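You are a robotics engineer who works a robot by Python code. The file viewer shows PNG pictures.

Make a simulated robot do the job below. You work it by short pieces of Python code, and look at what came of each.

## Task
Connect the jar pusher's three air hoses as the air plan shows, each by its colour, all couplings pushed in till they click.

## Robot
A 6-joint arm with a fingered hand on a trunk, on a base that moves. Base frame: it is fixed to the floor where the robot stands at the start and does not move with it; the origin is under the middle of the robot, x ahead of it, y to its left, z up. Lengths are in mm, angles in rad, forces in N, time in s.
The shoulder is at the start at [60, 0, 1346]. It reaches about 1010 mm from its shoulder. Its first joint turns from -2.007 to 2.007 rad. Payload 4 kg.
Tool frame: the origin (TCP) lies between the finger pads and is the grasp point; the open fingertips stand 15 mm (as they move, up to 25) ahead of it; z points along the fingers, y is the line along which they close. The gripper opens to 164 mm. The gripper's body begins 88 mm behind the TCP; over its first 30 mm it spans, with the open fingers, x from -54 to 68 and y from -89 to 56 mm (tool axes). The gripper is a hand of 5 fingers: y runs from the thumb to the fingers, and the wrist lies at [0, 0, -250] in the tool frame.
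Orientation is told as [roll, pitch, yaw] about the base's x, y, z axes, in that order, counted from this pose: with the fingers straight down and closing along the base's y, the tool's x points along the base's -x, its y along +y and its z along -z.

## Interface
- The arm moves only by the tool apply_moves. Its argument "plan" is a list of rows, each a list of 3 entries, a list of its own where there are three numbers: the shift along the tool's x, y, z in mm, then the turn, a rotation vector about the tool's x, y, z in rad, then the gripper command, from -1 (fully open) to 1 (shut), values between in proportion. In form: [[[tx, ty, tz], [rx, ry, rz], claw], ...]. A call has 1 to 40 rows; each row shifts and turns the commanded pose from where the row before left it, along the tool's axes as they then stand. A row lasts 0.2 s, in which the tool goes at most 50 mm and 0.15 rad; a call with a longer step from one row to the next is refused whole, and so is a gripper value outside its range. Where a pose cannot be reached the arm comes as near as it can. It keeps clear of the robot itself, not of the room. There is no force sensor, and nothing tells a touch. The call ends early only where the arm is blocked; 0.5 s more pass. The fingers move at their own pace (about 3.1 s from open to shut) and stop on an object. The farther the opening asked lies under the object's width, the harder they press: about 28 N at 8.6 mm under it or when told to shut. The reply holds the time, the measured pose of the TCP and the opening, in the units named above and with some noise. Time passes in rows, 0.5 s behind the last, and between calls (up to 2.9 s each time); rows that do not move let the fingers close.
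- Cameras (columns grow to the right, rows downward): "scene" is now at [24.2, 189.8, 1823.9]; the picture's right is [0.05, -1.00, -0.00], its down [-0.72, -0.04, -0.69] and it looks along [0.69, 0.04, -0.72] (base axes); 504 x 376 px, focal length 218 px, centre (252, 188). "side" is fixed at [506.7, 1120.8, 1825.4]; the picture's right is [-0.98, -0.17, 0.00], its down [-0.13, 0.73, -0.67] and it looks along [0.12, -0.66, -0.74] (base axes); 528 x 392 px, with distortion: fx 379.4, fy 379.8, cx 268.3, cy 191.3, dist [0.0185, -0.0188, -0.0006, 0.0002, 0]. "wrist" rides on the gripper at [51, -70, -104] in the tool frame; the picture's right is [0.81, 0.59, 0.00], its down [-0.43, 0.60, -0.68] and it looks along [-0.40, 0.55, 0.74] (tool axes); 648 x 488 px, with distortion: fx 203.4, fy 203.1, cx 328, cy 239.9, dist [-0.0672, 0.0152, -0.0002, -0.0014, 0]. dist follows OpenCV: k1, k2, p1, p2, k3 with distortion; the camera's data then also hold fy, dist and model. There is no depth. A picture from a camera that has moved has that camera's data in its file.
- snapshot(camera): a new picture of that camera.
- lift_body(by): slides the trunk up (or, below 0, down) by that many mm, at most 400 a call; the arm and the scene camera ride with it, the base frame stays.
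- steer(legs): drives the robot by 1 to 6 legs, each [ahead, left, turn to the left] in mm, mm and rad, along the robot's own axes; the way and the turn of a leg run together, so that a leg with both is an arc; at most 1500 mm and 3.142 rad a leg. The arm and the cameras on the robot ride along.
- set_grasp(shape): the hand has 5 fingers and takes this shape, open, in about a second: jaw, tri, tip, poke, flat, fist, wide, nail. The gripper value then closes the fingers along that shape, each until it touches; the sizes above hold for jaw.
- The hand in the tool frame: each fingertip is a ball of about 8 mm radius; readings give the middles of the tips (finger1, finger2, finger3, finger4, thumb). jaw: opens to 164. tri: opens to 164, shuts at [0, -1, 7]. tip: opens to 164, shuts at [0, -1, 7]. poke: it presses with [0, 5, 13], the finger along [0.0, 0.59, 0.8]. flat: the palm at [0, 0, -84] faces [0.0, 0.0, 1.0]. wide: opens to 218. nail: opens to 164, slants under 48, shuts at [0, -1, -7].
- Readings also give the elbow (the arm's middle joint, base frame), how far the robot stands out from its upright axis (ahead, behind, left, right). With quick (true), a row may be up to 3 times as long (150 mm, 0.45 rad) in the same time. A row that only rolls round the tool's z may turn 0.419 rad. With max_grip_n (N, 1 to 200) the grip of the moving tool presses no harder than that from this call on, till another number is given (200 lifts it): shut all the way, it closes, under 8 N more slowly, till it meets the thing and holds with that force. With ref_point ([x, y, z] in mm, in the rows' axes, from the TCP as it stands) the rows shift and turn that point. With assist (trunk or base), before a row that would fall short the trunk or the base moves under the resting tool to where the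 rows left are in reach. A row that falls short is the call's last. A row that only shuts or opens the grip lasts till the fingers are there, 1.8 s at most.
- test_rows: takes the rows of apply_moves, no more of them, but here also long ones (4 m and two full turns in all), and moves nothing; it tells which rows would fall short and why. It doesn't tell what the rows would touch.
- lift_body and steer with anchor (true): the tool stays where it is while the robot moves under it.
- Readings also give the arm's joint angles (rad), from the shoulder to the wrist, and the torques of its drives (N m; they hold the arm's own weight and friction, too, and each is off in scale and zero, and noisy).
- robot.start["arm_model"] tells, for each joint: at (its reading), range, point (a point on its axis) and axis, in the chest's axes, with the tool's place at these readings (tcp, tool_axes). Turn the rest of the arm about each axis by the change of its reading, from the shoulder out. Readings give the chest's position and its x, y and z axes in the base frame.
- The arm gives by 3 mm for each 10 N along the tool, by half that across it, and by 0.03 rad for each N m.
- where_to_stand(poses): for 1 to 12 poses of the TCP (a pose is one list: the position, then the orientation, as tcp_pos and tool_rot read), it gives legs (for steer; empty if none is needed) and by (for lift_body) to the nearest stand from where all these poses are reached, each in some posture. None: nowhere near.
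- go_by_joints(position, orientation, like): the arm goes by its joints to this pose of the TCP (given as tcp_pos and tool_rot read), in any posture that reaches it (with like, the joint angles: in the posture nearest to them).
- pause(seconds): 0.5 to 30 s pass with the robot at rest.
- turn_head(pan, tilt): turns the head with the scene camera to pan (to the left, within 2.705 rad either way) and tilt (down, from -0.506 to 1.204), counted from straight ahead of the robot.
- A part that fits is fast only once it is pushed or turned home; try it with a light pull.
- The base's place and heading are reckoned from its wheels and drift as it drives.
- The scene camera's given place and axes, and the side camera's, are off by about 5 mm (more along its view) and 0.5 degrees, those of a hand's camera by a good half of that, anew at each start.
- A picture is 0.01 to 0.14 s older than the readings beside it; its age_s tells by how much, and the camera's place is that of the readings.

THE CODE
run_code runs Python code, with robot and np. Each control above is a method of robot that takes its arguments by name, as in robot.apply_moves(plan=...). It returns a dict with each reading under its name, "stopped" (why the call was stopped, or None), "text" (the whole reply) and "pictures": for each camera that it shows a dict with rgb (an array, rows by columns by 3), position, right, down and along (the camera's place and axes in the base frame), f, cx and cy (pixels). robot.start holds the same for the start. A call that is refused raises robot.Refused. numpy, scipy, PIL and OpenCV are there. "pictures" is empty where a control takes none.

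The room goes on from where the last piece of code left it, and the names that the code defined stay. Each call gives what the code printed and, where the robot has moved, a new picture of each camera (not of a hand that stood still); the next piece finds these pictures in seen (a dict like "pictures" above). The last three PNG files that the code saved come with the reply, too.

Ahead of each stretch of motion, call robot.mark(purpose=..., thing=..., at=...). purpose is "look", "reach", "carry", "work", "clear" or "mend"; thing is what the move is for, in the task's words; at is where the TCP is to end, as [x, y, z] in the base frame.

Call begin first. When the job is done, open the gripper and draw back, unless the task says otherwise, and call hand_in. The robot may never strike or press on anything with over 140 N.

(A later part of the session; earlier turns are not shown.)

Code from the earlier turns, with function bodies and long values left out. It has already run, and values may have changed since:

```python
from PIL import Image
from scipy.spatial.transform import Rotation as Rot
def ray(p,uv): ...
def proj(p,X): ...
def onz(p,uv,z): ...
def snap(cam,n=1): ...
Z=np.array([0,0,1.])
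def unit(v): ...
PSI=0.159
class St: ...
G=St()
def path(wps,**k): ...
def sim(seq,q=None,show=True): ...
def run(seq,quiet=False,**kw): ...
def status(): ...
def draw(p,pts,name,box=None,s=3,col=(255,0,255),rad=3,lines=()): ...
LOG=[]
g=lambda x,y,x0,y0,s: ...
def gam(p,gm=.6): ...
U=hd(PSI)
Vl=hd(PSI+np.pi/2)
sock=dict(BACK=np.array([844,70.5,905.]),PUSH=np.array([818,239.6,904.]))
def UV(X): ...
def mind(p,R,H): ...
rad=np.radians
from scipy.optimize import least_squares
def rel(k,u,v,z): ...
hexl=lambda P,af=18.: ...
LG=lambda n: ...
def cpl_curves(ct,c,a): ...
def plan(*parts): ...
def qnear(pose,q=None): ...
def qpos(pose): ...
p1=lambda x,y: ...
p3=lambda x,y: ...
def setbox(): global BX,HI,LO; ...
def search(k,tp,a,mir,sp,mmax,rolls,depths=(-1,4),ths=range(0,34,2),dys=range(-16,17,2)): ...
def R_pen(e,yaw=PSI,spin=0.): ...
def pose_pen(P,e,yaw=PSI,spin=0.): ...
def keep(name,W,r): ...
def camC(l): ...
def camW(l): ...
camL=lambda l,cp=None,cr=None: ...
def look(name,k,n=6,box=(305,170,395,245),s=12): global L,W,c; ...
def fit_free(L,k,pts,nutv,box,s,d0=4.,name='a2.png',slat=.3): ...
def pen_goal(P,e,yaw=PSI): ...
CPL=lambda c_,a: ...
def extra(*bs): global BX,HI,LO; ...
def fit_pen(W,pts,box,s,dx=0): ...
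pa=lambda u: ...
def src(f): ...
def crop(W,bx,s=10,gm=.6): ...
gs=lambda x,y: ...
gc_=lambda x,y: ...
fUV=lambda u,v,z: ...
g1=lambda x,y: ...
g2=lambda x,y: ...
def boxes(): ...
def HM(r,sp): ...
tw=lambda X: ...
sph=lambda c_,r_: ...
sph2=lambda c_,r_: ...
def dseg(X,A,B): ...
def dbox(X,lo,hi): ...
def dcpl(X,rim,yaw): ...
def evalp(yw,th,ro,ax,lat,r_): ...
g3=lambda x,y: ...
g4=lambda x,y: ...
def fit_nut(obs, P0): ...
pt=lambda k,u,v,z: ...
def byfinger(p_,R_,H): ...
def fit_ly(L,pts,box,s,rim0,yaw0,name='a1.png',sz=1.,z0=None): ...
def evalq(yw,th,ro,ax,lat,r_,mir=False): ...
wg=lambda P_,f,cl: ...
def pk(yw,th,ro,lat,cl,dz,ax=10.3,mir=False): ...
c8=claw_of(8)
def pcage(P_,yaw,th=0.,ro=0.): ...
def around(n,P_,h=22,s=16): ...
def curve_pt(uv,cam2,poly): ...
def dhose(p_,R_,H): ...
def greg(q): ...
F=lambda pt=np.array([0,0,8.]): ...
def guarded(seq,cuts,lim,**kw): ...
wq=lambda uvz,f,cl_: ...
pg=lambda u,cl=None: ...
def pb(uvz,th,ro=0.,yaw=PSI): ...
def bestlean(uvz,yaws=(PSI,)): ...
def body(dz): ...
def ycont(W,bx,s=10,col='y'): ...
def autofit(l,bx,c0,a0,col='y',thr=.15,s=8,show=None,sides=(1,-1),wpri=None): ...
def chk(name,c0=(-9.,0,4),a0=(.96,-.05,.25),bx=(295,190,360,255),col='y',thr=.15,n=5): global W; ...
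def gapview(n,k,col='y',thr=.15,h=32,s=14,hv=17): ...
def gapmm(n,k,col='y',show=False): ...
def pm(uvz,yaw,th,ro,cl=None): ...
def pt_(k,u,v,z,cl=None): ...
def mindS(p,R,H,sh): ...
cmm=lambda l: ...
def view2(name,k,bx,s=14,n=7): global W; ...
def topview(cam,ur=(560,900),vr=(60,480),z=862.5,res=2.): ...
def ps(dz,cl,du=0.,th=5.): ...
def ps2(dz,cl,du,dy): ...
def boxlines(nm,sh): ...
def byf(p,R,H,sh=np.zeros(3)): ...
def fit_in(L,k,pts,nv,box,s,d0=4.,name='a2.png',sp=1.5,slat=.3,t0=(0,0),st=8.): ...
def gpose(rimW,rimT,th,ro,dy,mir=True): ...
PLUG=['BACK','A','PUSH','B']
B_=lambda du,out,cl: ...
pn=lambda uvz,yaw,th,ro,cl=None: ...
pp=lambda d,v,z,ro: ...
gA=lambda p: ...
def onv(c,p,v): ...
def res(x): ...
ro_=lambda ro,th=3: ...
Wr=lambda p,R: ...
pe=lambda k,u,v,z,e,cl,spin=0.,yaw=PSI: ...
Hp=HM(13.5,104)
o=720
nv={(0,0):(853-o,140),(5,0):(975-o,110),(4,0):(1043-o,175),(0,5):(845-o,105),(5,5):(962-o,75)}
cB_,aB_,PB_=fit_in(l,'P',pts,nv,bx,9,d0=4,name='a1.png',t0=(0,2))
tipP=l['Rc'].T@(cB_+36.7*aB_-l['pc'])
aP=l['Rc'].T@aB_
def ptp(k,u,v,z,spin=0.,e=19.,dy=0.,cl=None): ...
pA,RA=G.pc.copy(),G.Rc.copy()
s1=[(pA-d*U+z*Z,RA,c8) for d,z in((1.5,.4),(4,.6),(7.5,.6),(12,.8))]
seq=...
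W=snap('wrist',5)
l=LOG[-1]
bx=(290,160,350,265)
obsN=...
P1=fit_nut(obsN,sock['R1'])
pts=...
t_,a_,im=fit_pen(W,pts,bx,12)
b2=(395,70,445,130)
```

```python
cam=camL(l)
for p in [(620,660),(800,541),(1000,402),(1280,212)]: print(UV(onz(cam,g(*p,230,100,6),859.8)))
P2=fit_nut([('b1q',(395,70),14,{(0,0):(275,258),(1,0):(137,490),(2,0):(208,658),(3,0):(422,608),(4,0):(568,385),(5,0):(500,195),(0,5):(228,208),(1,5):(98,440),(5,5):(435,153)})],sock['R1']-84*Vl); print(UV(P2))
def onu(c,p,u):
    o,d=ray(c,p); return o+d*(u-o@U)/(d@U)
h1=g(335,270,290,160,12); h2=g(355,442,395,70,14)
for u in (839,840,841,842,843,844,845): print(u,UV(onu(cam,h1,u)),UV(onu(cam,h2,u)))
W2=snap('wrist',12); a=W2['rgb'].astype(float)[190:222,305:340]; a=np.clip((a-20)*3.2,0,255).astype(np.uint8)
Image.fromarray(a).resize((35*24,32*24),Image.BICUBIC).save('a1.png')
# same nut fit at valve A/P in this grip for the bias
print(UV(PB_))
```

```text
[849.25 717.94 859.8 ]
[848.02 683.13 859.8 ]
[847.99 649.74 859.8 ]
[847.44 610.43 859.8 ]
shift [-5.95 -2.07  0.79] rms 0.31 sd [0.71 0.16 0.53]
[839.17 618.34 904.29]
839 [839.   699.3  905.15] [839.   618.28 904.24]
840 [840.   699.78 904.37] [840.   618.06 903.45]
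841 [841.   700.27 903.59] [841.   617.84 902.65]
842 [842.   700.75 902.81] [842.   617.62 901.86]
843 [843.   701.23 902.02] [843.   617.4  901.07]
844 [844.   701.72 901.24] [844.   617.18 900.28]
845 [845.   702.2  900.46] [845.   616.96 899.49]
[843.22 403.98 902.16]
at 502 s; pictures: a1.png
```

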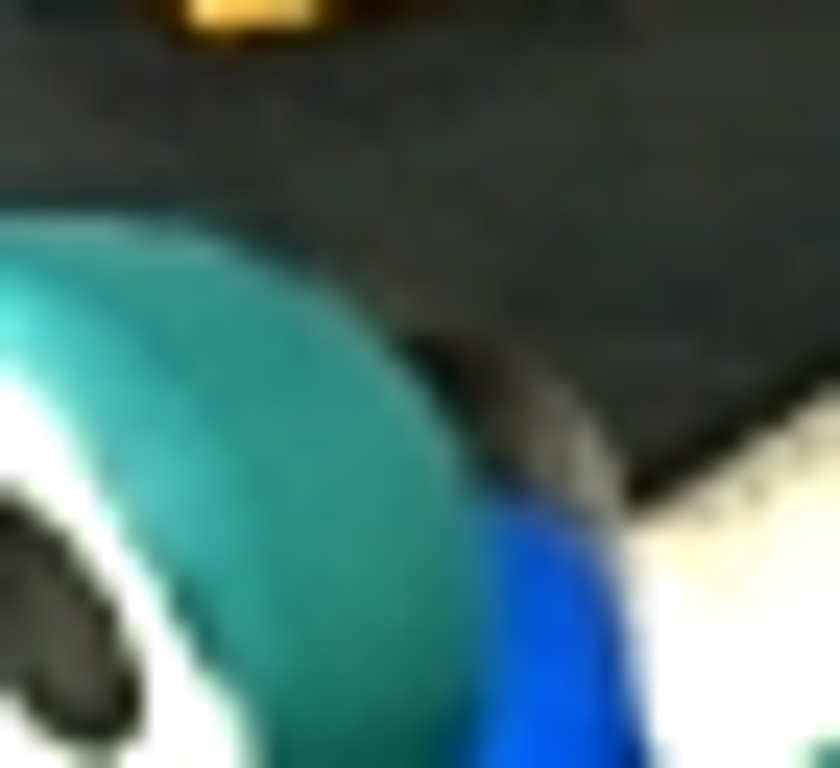

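```python
sock['R1']=fUV(843.0,701.2,902.0); setbox()
tipP0,aP0=tipP.copy(),aP.copy(); tipP=np.array([.6,-6.5,32.0]); aP=unit([.013,-np.tan(rad(14.3)),1])
seq=path([ptp('R1',-2,0,0,6,16)],v=7,w=.04,ramp=1)
print([(round(float(mind(p,R,Hp)[0]),1),mind(p,R,Hp)[1]) for p,R,c in seq], mind(*ptp('R1',12,0,0,6,16)[:2],Hp), np.degrees(UV(seq[-1][1]@aP)[1:]))
run(seq); print(F())
def vpen(name,k='R1',bx=(295,175,350,262),s=14):
    global W,l
    W=snap('wrist',1); W=snap('wrist',7); keep(name,W,G.r); l=LOG[-1]
    Image.fromarray(crop(W,bx,s,.5)).save('a1.png')
    draw(gam(camL(l),.5),[],'a2.png',bx,s,lines=[hexl(sock[k],16),hexl(sock[k]+5*U,16)]+list(cpl_curves(camL(l),G.pc+G.Rc@(tipP-36.7*aP),G.Rc@aP).values()),col=(0,255,255))
vpen('b1r')
```

```text
[(8.5, 'f2/table'), (7.2, 'f2/table'), (5.9, 'f2/table'), (5.3, 'f2/table')] (np.float64(5.295941218766302), 'f2/table') [-0.54 -1.77]
t 503.5 p [688.9 821.4 904.7] err [1.7 0.7 0.1] rot err mrad [-4.4  3.9  2.7] open 17.2
 tips [[99.9, -33.4, -0.5], [8.2, 9.7, 4.7], [-7.4, 9.8, 4.1], [-90.5, -29.2, 4.9], [0.7, -12.6, 4.2]]
 q [-1.372, 1.215, 0.0, 1.283, -1.71, 1.112, -0.56] tau [0.68, -28.94, 0.77, -6.56, -0.88, 0.92, -0.16]
[0.53 0.39 0.11]
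at 504 s; pictures: scene, wrist, side, a1.png, a2.png
```

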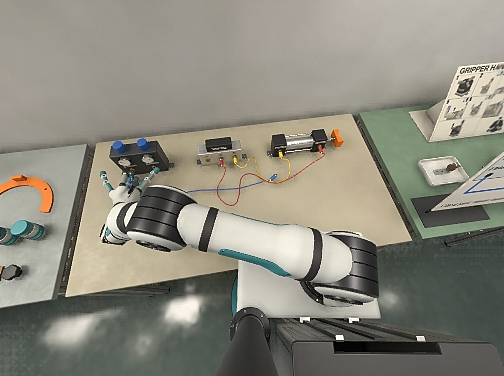

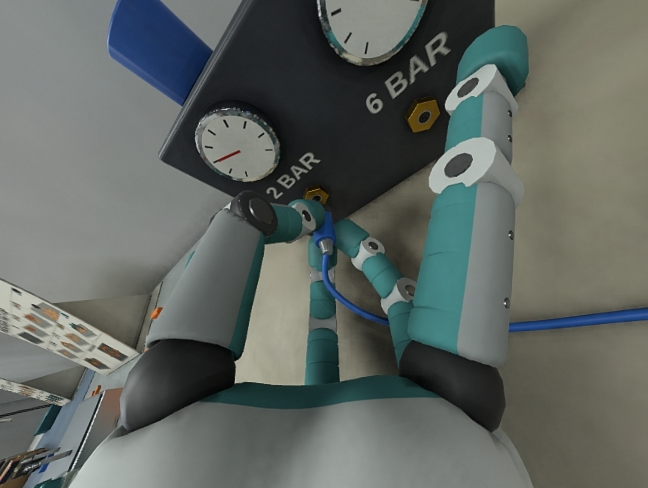

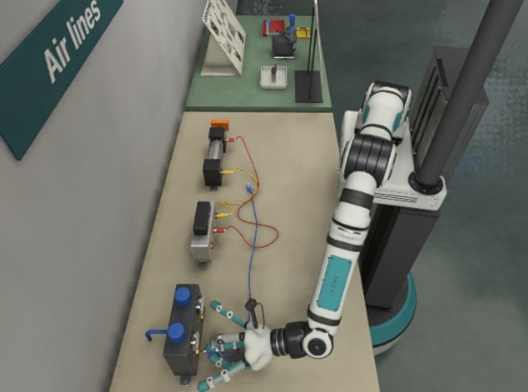

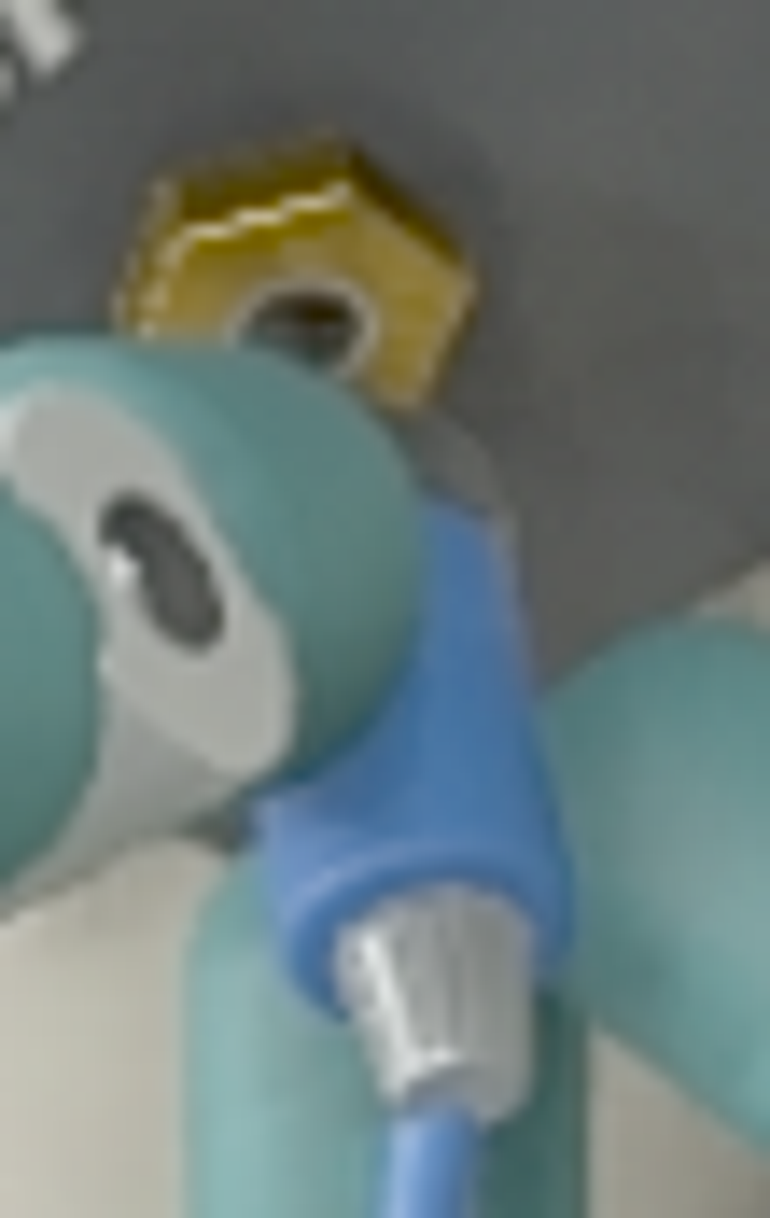

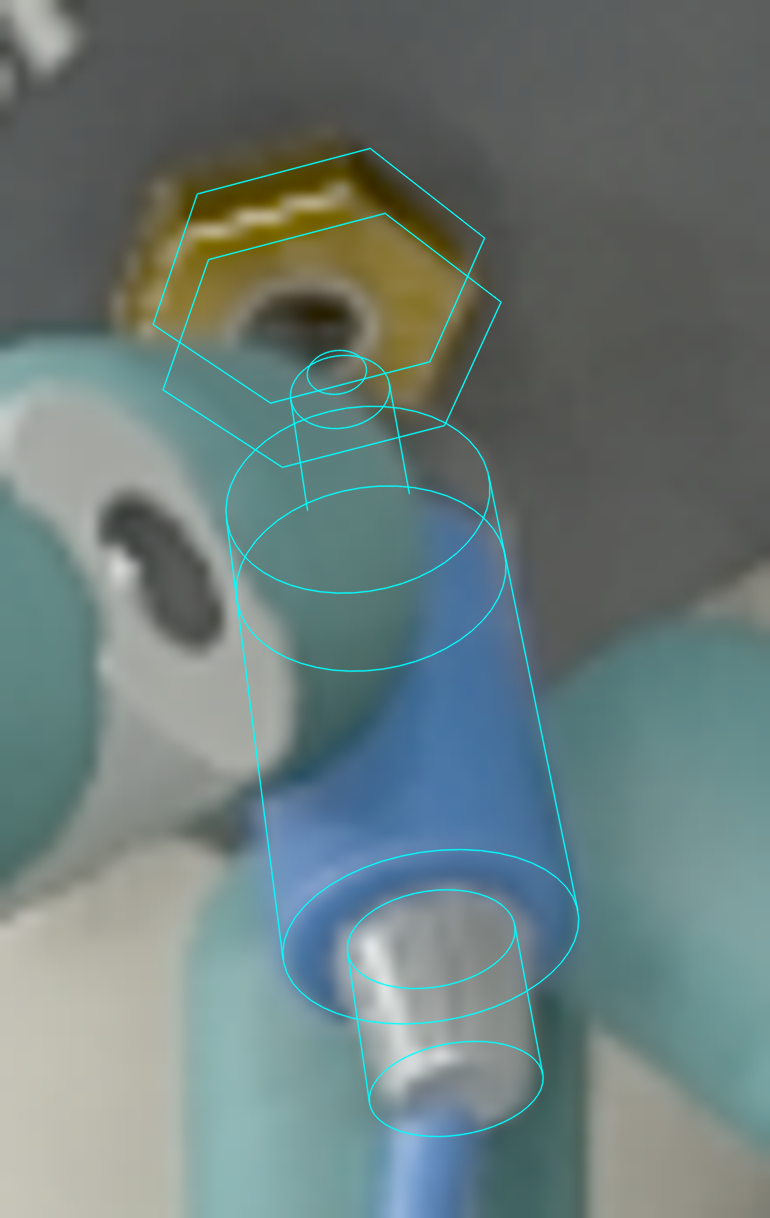

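```python
cam=camL(l); ob={(0,0):(178,237),(5,0):(352,190),(4,0):(478,283),(3,0):(422,405),(0,5):(162,180),(5,5):(338,135)}
def nutfit(cam,ob,b0,s,P0,su=.7):
    def res(x):
        P=P0+fUV(*x); return np.r_[np.ravel([(proj(cam,hexl(P+d*U,16)[i])-np.array(g(*u,*b0,s)))/.3 for (i,d),u in ob.items()]),x[0]/su]
    f=least_squares(res,np.zeros(3)); return f.x
print(nutfit(cam,ob,(295,175),14,sock['R1'],.3),nutfit(cam,ob,(295,175),14,sock['R1'],30))
for p in [(345,221),(380,199),(430,168)]: print(p)
Image.fromarray(crop(W,(330,140,450,230),10,.5)).save('a1.png')
print(UV(G.p-G.pc),UV(LG('b1q')['p']-LG('b1q')['pc']))
```

```text
[0.01 0.15 2.07] [0.13 0.21 1.97]
(345, 221)
(380, 199)
(430, 168)
[1.82 0.44 0.08] [1.54 1.53 2.62]
at 504 s; pictures: a1.png
```

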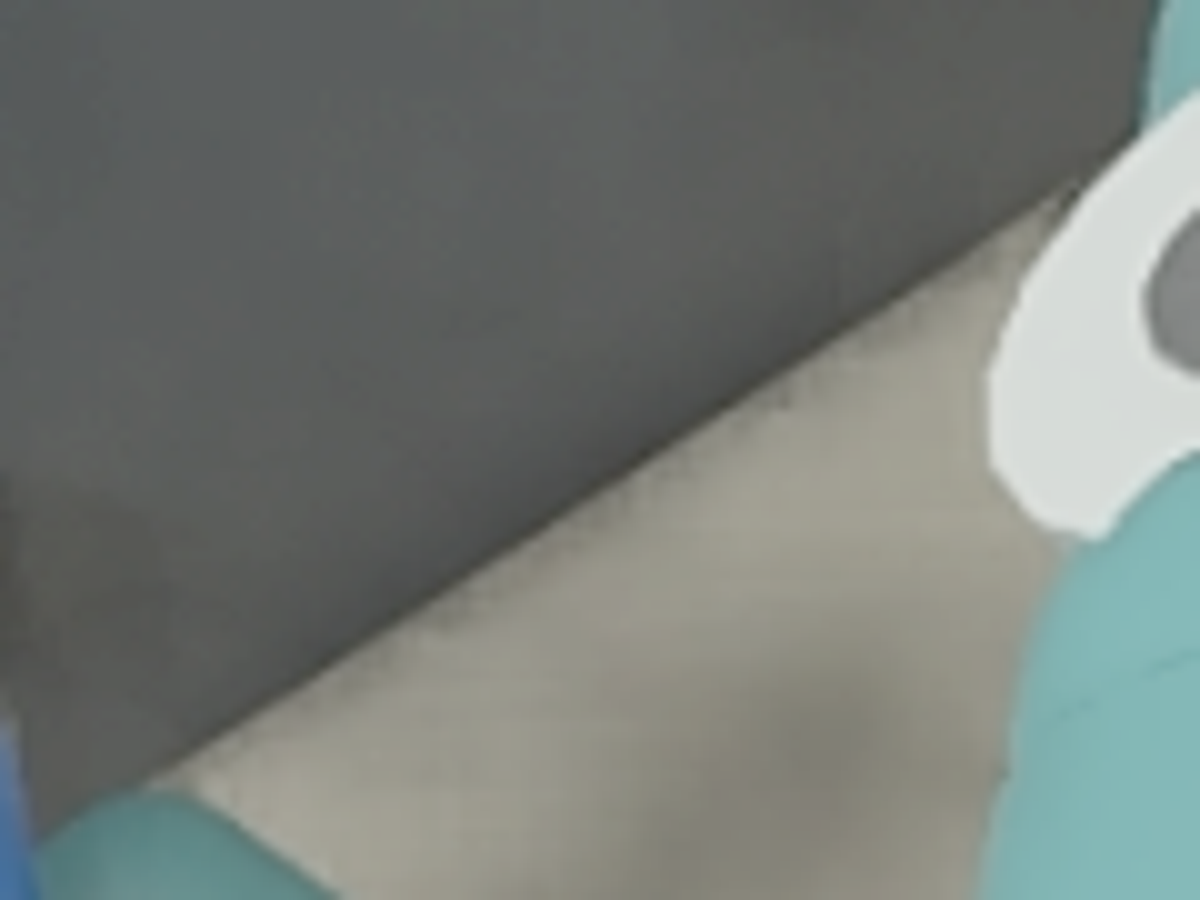

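```python
print([UV(onz(cam,g(*p,330,140,10),861.9)) for p in [(200,748),(600,492),(1000,235)]])
sock['R1']=fUV(843.0,701.3,904.0); setbox()
run([ptp('R1',u,0,z,6,16) for u,z in((-1.5,-.6),(-.6,0),(1,0),(2.6,0),(4,0))]); print(F()); vpen('b1s')
```

```text
[array([849.2 , 698.87, 861.9 ]), array([848.36, 658.79, 861.9 ]), array([847.79, 625.26, 861.9 ])]
t 504.8 p [693.  824.3 908.7] err [-0.1  2.6  2.1] rot err mrad [-4.4  3.9  2.7] open 17.3
 tips [[99.9, -33.4, -0.5], [6.8, 9.7, 4.7], [-7.4, 9.8, 4.1], [-90.5, -29.2, 4.9], [0.7, -12.6, 4.2]]
 q [-1.365, 1.213, 0.0, 1.278, -1.714, 1.107, -0.567] tau [2.01, -29.29, 0.6, -6.98, -0.96, 0.91, -0.25]
[ 3.08  0.78 -0.32]
at 505 s; pictures: scene, wrist, side, a1.png, a2.png
```

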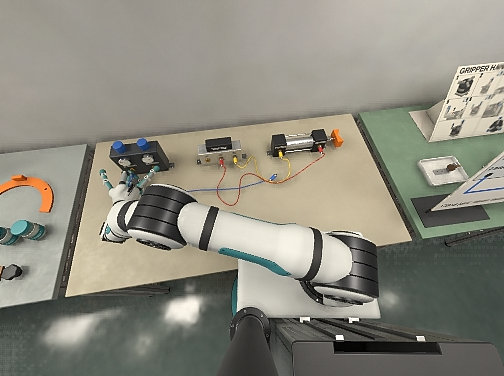

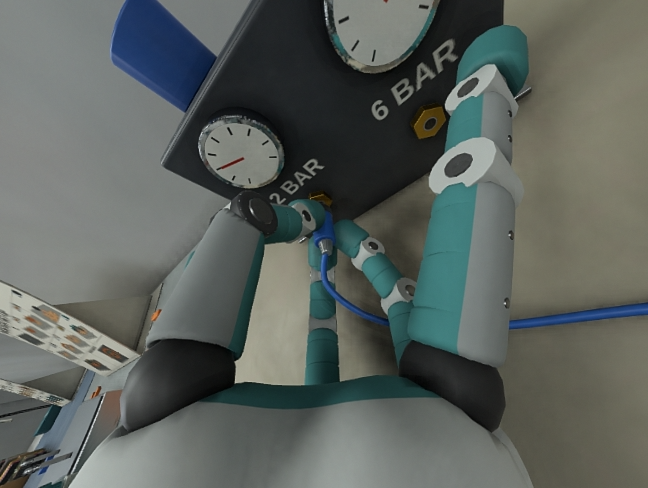

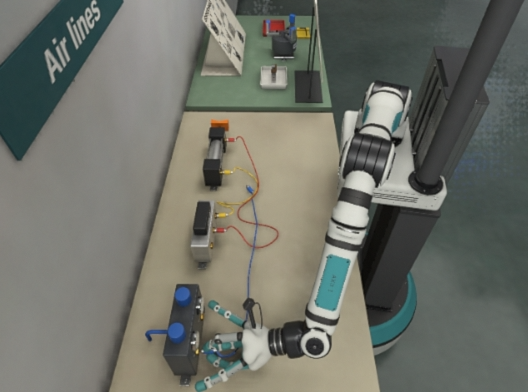

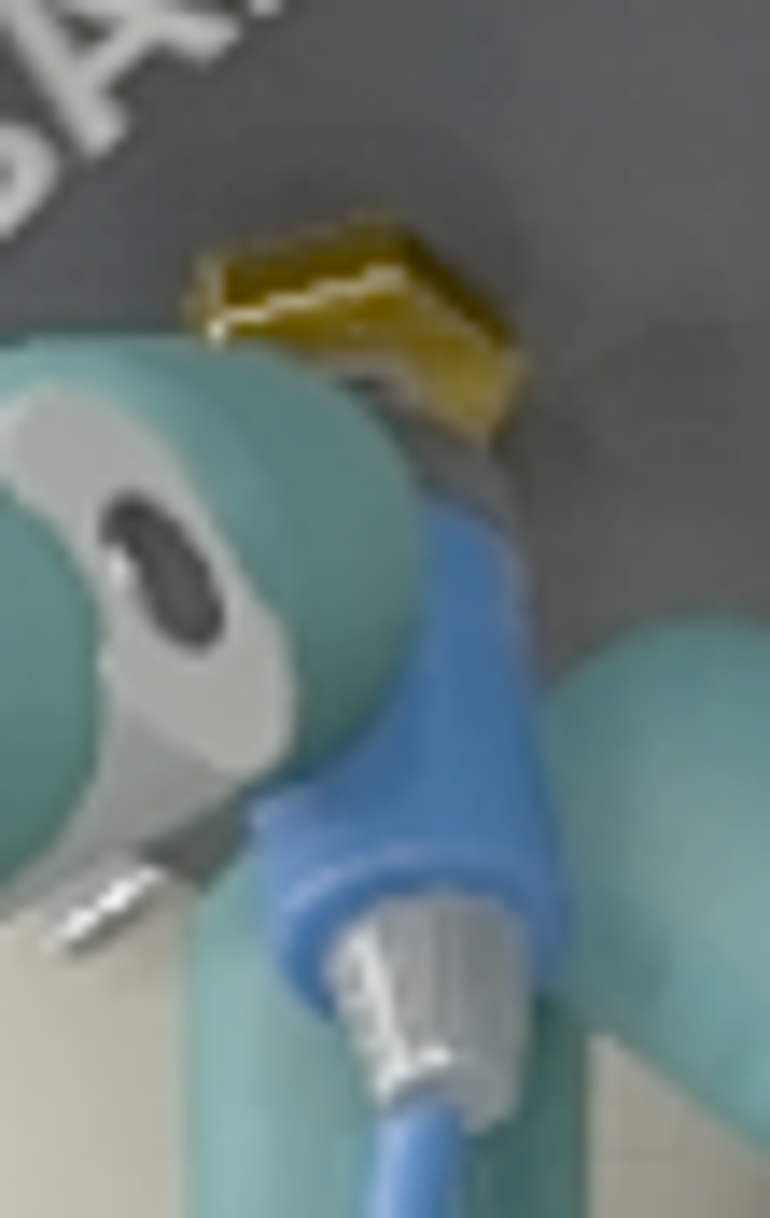

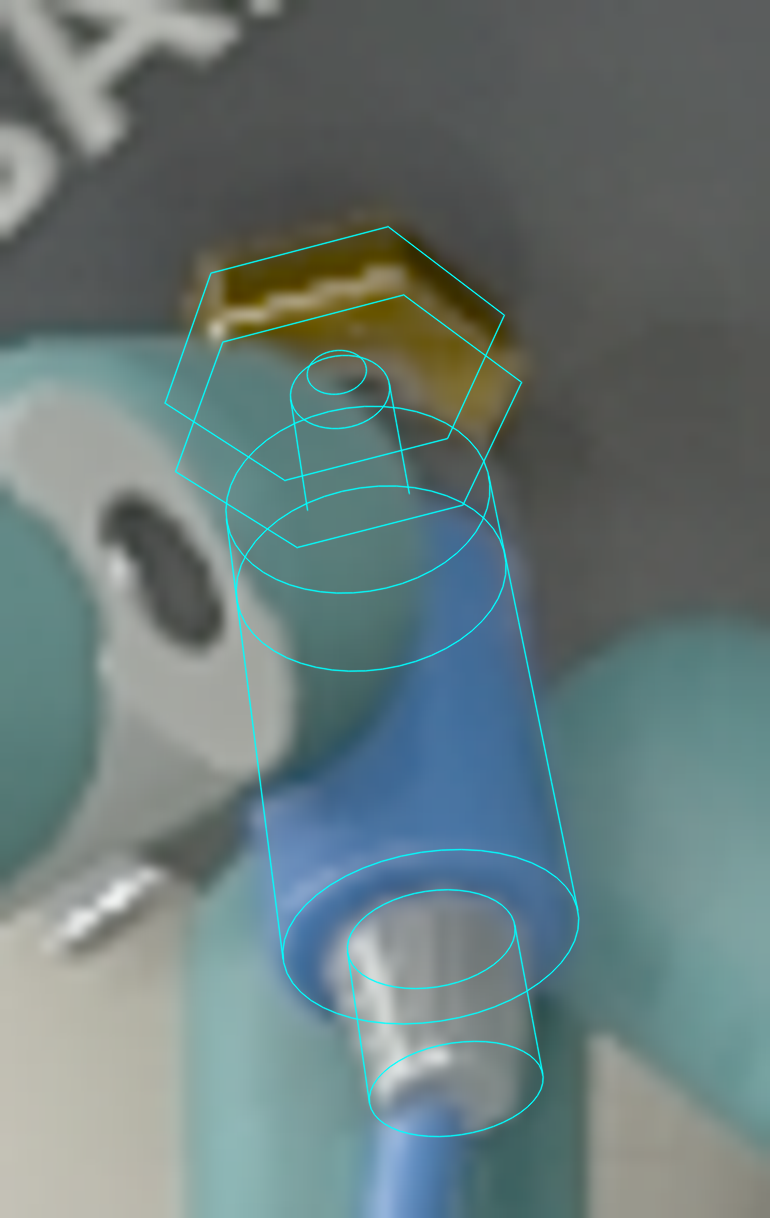

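```python
robot.mark(purpose='work',thing='blue coupling into the 2 BAR port',at=[float(x) for x in ptp('R1',9.5,0,0,6,16)[0]])
def step(ps,lim,**kw):
    for grp in ps:
        run(grp,quiet=True,**kw); f=F(); print('cmd',np.round(UV(G.pc+G.Rc@tipP)-UV(sock['R1']),1),'meas',np.round(UV(G.p+G.R@tipP)-UV(sock['R1']),1),'F',np.round(f,1),'open',G.r['opening'],G.tips[[1,2,4]].tolist())
        if np.linalg.norm(f)>lim: break
step([[ptp('R1',u,-.3,-.2,6,16) for u in (6,8,10)]],12); vpen('b1t')
```

```text
cmd [10.  -0.3 -0.2] meas [6.7 1.3 0.8] F [ 7.6  1.5 -0.9] open 17.8 [[6.8, 9.7, 4.7], [-7.4, 9.8, 4.1], [0.7, -12.6, 4.2]]
at 506 s; pictures: scene, wrist, side, a1.png, a2.png
```

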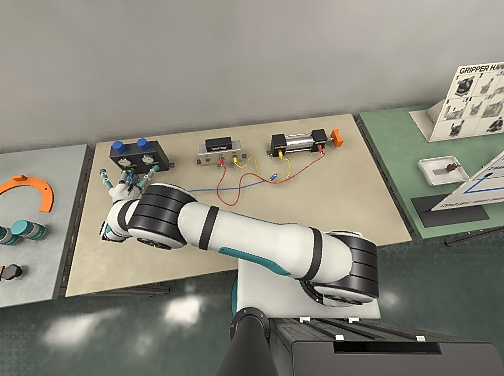

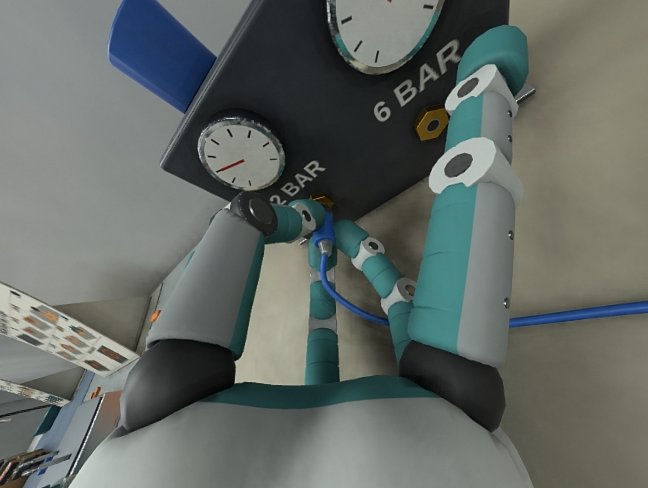

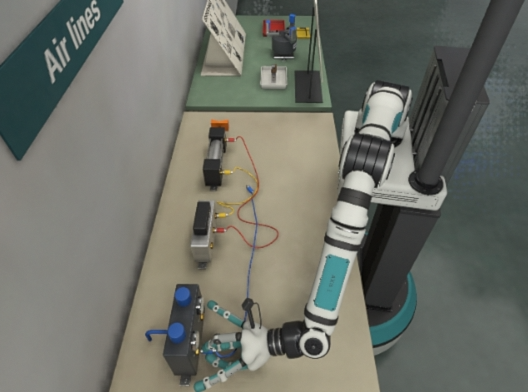

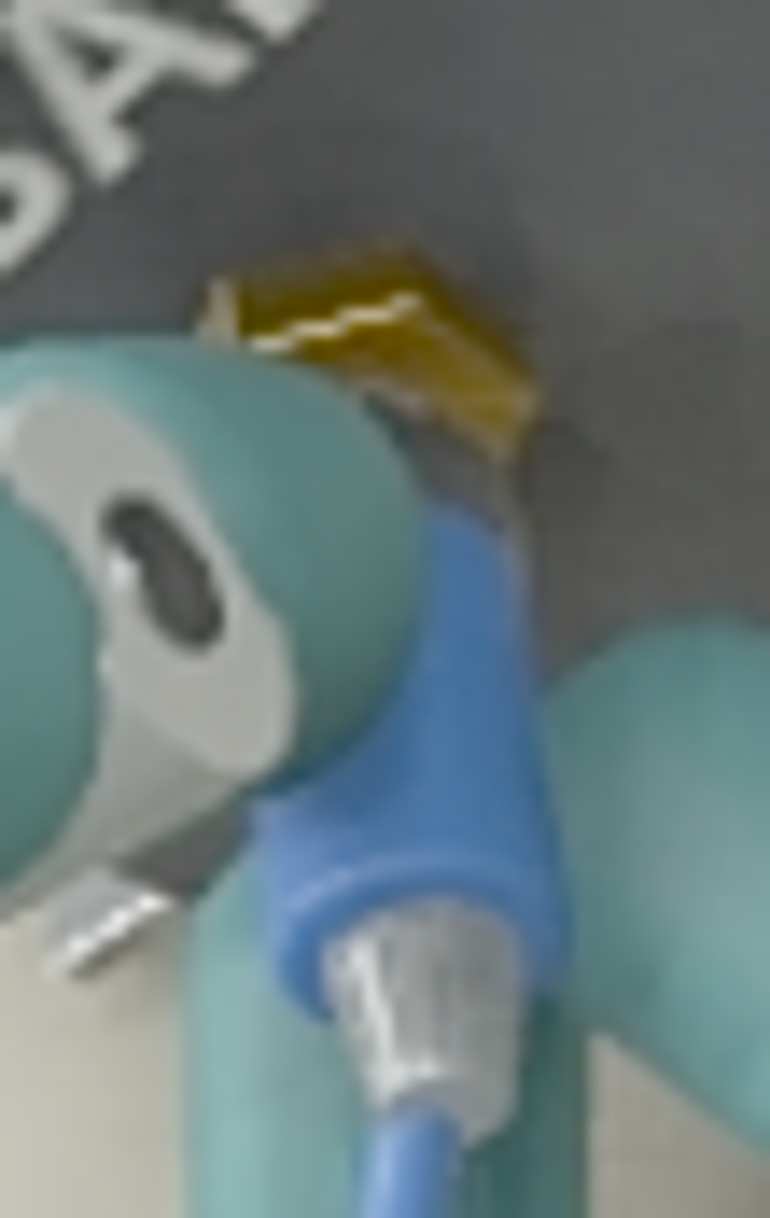

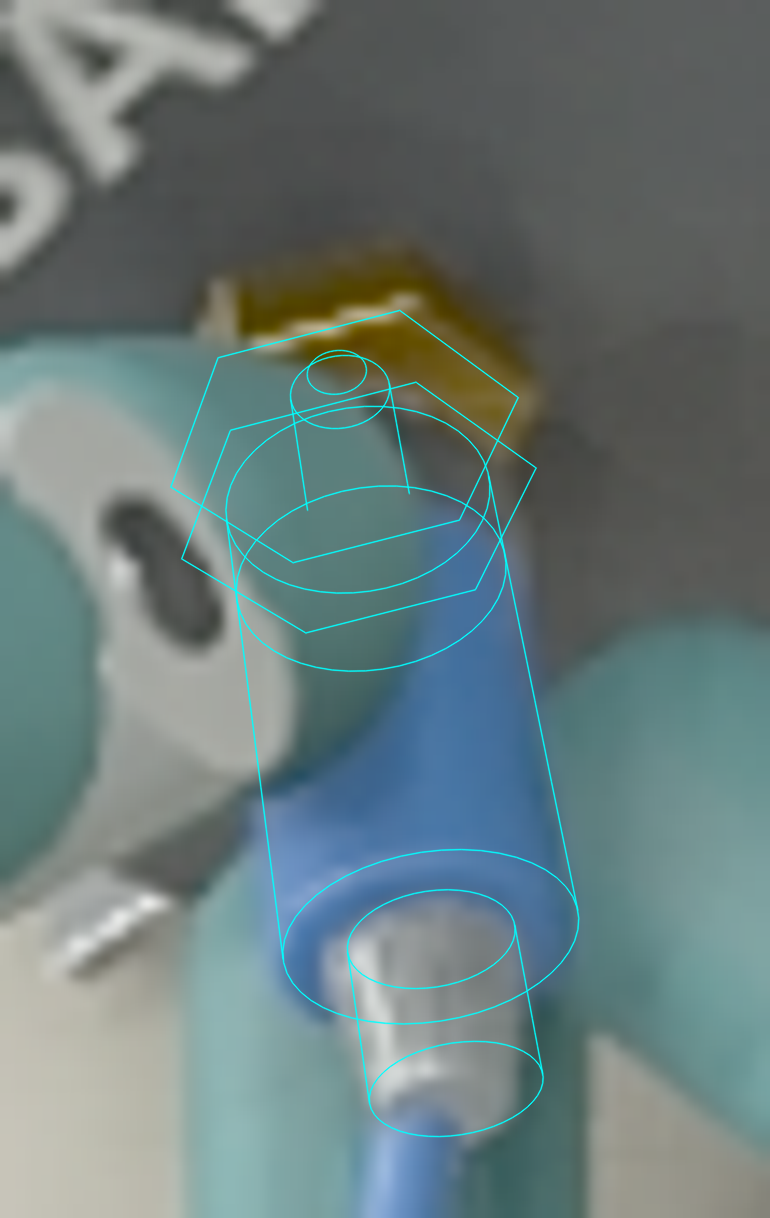

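```python
step([[ptp('R1',u,v,-.1,6,16) for u,v in ((12.5,-.9),(15,-1.4),(17,-1.7))]],16); vpen('b1u')
Image.fromarray(np.hstack([crop(LG(n)['W'],(300,182,345,232),9,.45) for n in ('b1t','b1u','r2t')])).save('a3.png')
```

```text
cmd [17.  -1.7 -0.1] meas [10.2  0.6  2.5] F [17.8  0.6  0.8] open 18.0 [[6.8, 10.5, 4.3], [-7.4, 9.8, 4.1], [0.2, -11.3, 4.0]]
at 507 s; pictures: scene, wrist, side, a1.png, a2.png, a3.png
```

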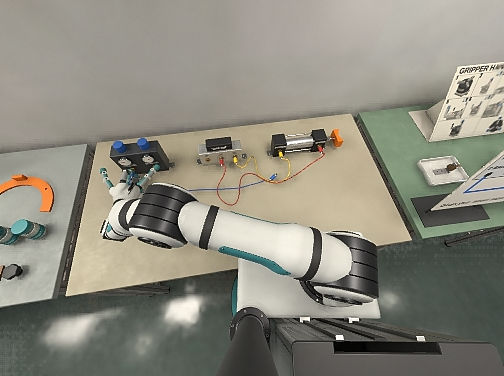

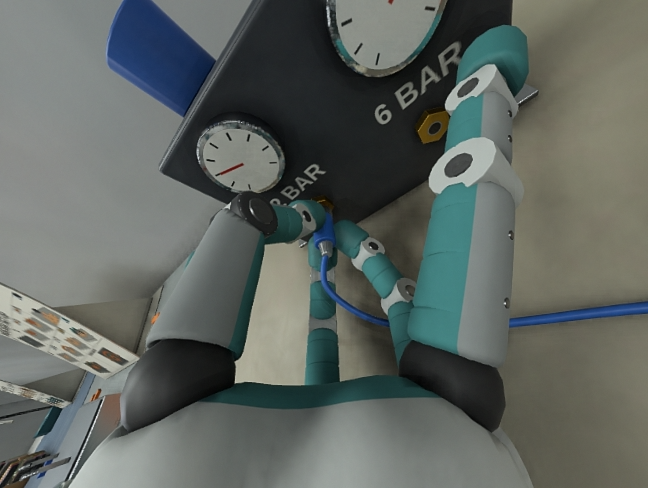

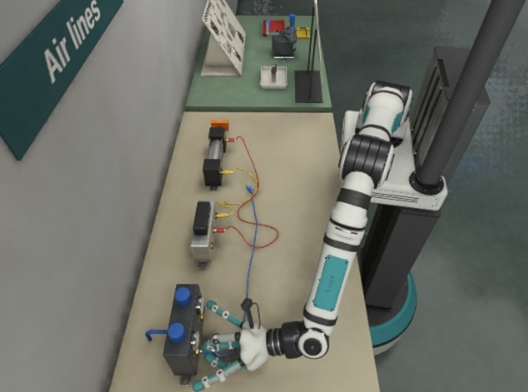

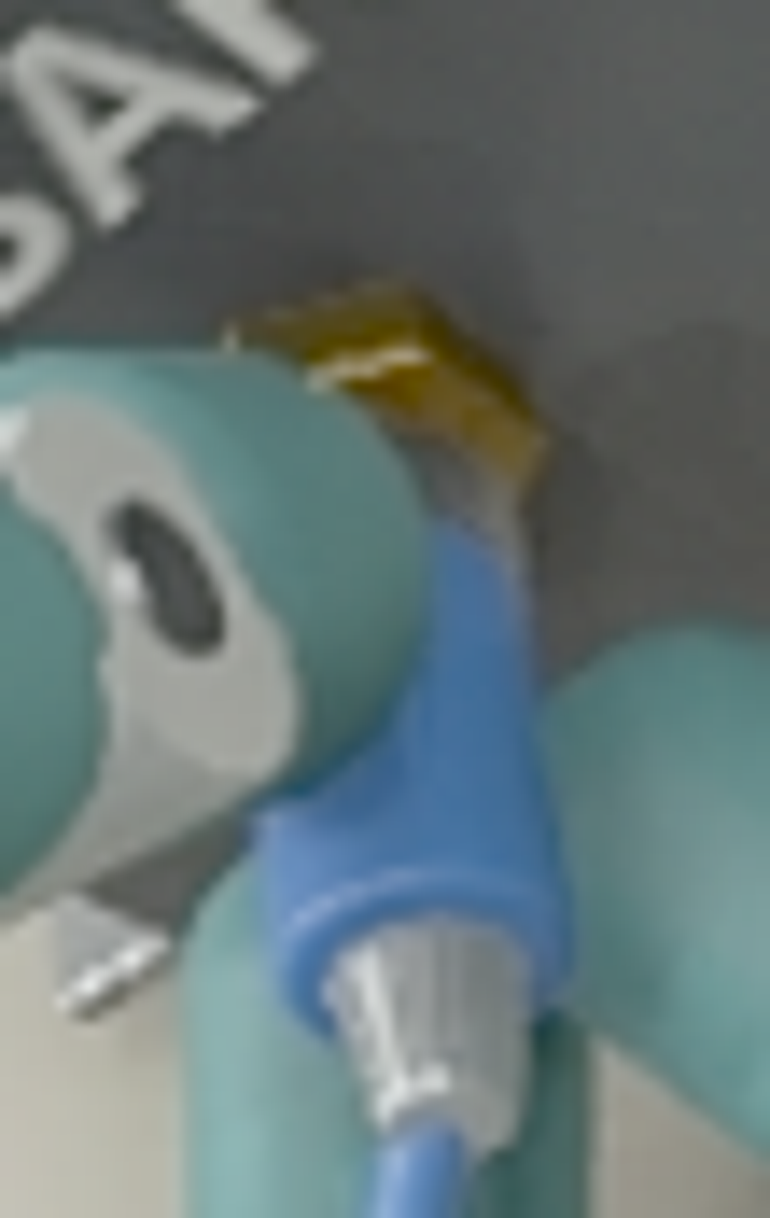

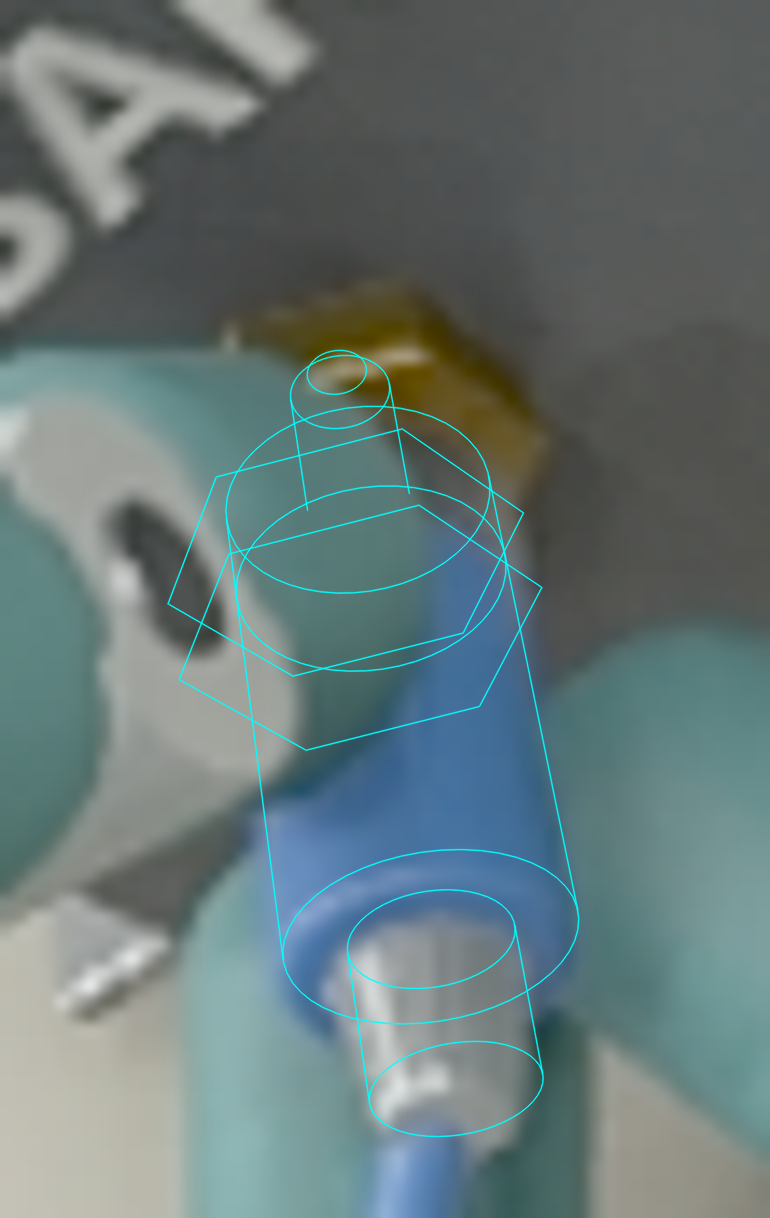

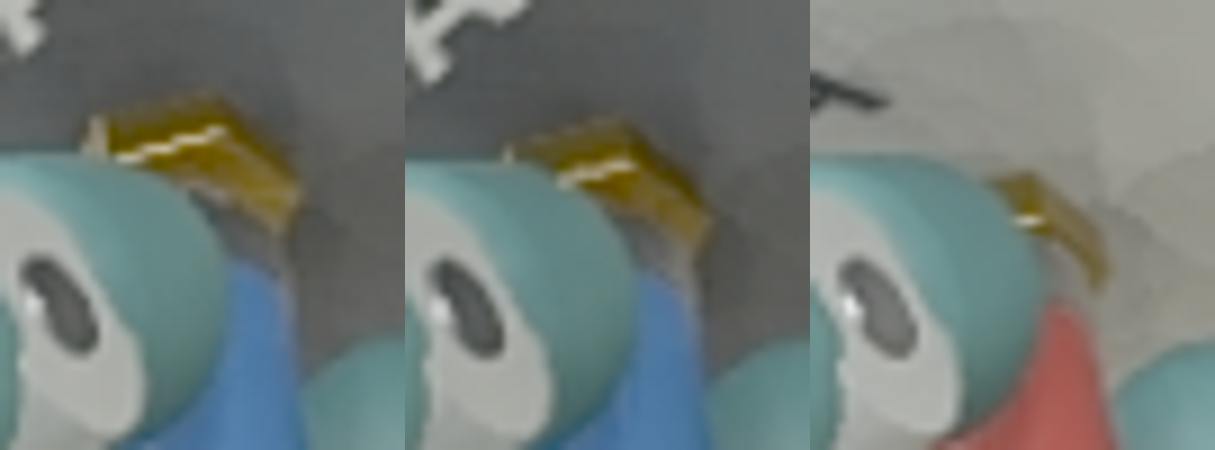

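```python
bx=(295,175,350,262); status()
def fit_meas(l,k,pts,nv,bx,s,**kw):
    l2=dict(l); l2['pc']=l['p']; l2['Rc']=l['R']; return fit_in(l2,k,pts,nv,bx,s,**kw)
pts={'s':[(525,590),(537,690),(555,800),(570,900),(255,830),(265,900),(280,985),(520,530)],'rim':[(300,1025),(330,1040),(572,950),(560,995),(320,905),(430,868),(520,880)],'front':[(450,520),(490,548)]}
nv={(5,0):(430,352),(4,0):(548,440),(0,5):(228,325),(5,5):(405,280)}
c_,a_,P_=fit_meas(l,'R1',pts,nv,bx,14,d0=7,name='a1.png',sp=2.5)
L_=LG('b1t'); pts={'s':[(525,590),(535,690),(553,800),(568,890),(253,820),(262,890),(278,975),(518,520)],'rim':[(298,1010),(325,1025),(570,935),(558,985),(315,895),(430,855),(520,868)],'front':[(445,503),(490,530)]}
c_,a_,P_=fit_meas(L_,'R1',pts,{(5,0):(422,298),(4,0):(543,398),(0,5):(218,280),(5,5):(403,240)},bx,14,d0=5,name='a2.png',sp=2.5)
for n in ('r2r','r2s','r2t'):
    L_=LG(n); print(n,UV(L_['p']-L_['pc']))
```

```text
t 506.8 p [699.1 823.3 909.2] err [-7.1  1.2  2.7] rot err mrad [-3.9  0.9  1.4] open 18.0
 tips [[99.9, -33.4, -0.5], [6.8, 10.5, 4.3], [-7.4, 9.8, 4.1], [-90.5, -29.2, 4.9], [0.2, -11.3, 4.0]]
 q [-1.354, 1.222, 0.0, 1.264, -1.723, 1.103, -0.569] tau [10.86, -32.44, 1.06, -8.7, -1.62, 2.0, -0.21]
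b1u depth 5.6 dir [-0.27 -5.83] shift [1.64 0.01 2.62] rim tool [ 0.76  1.35 -6.79] a tool [ 0.02 -0.18  0.98] cost 5.2
b1t depth 3.9 dir [-0.62 -5.14] shift [ 0.21 -0.12  1.81] rim tool [ 1.13  0.71 -6.75] a tool [ 0.02 -0.2   0.98] cost 6.4
r2r [-3.98 -1.01  3.07]
r2s [-4.9  -0.91  0.97]
r2t [-6.87 -0.76  0.97]
at 507 s; pictures: a1.png, a2.png
```

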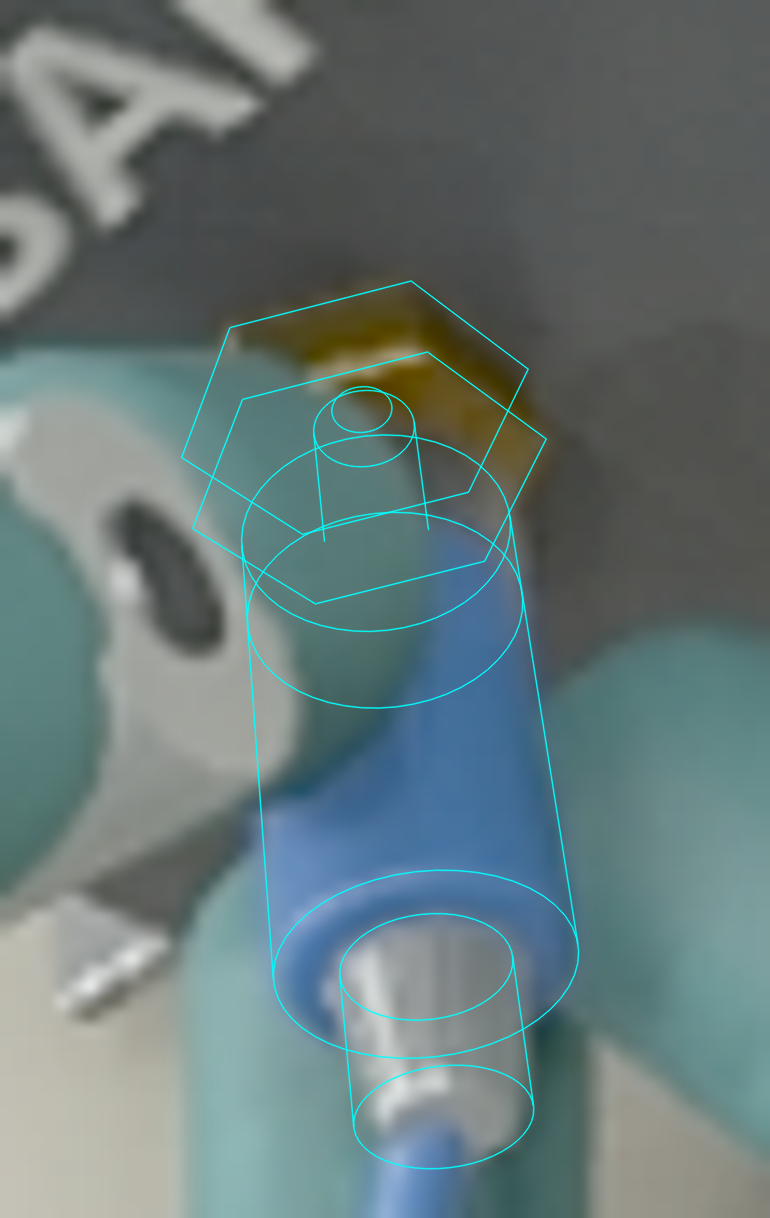

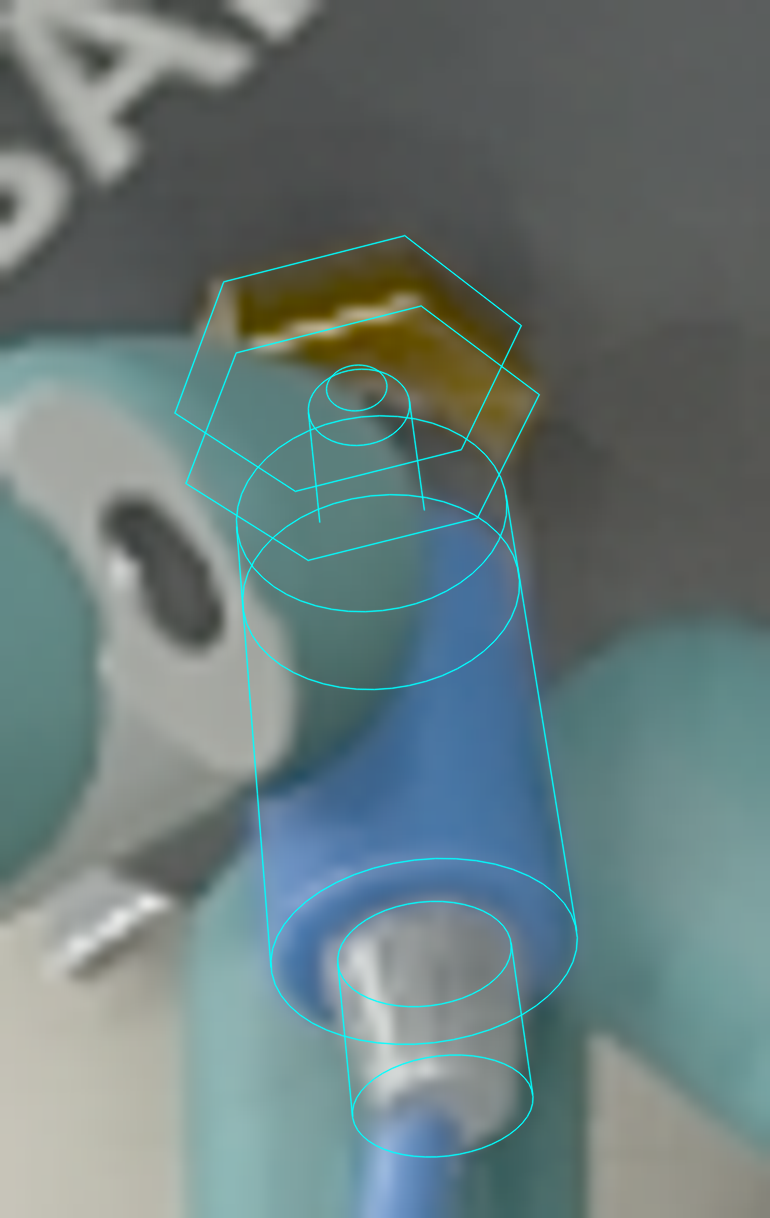

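```python
print(mind(*ptp('R1',12,-1.7,-2.4,5,16)[:2],Hp), byf(*ptp('R1',14,-1.7,-2.4,5,16)[:2],Hp))
step([[ptp('R1',u,-1.7,z,sp,16) for u,z,sp in ((17,-.9,5.7),(17.3,-1.8,5.3),(18,-2.5,5),(19,-2.7,5))]],16); vpen('b1v')
Image.fromarray(np.hstack([crop(LG(n)['W'],(300,182,345,262),9,.45) for n in ('b1u','b1v','r2t')])).save('a3.png')
```

```text
(np.float64(5.347376816670817), 'f2/table') {'f1': np.float64(7.42192668440498), 'f2': np.float64(5.347376816670817), 'f3': np.float64(10.380612335218416), 'f4': np.float64(47.06229753114904), 'th': np.float64(5.56334260367737)}
cmd [19.  -1.7 -2.7] meas [13.4  1.8  0.9] F [12.5  0.2 -1.7] open 18.1 [[7.2, 9.9, 4.9], [-7.4, 9.8, 4.1], [0.2, -11.3, 4.0]]
at 508 s; pictures: scene, wrist, side, a1.png, a2.png, a3.png
```

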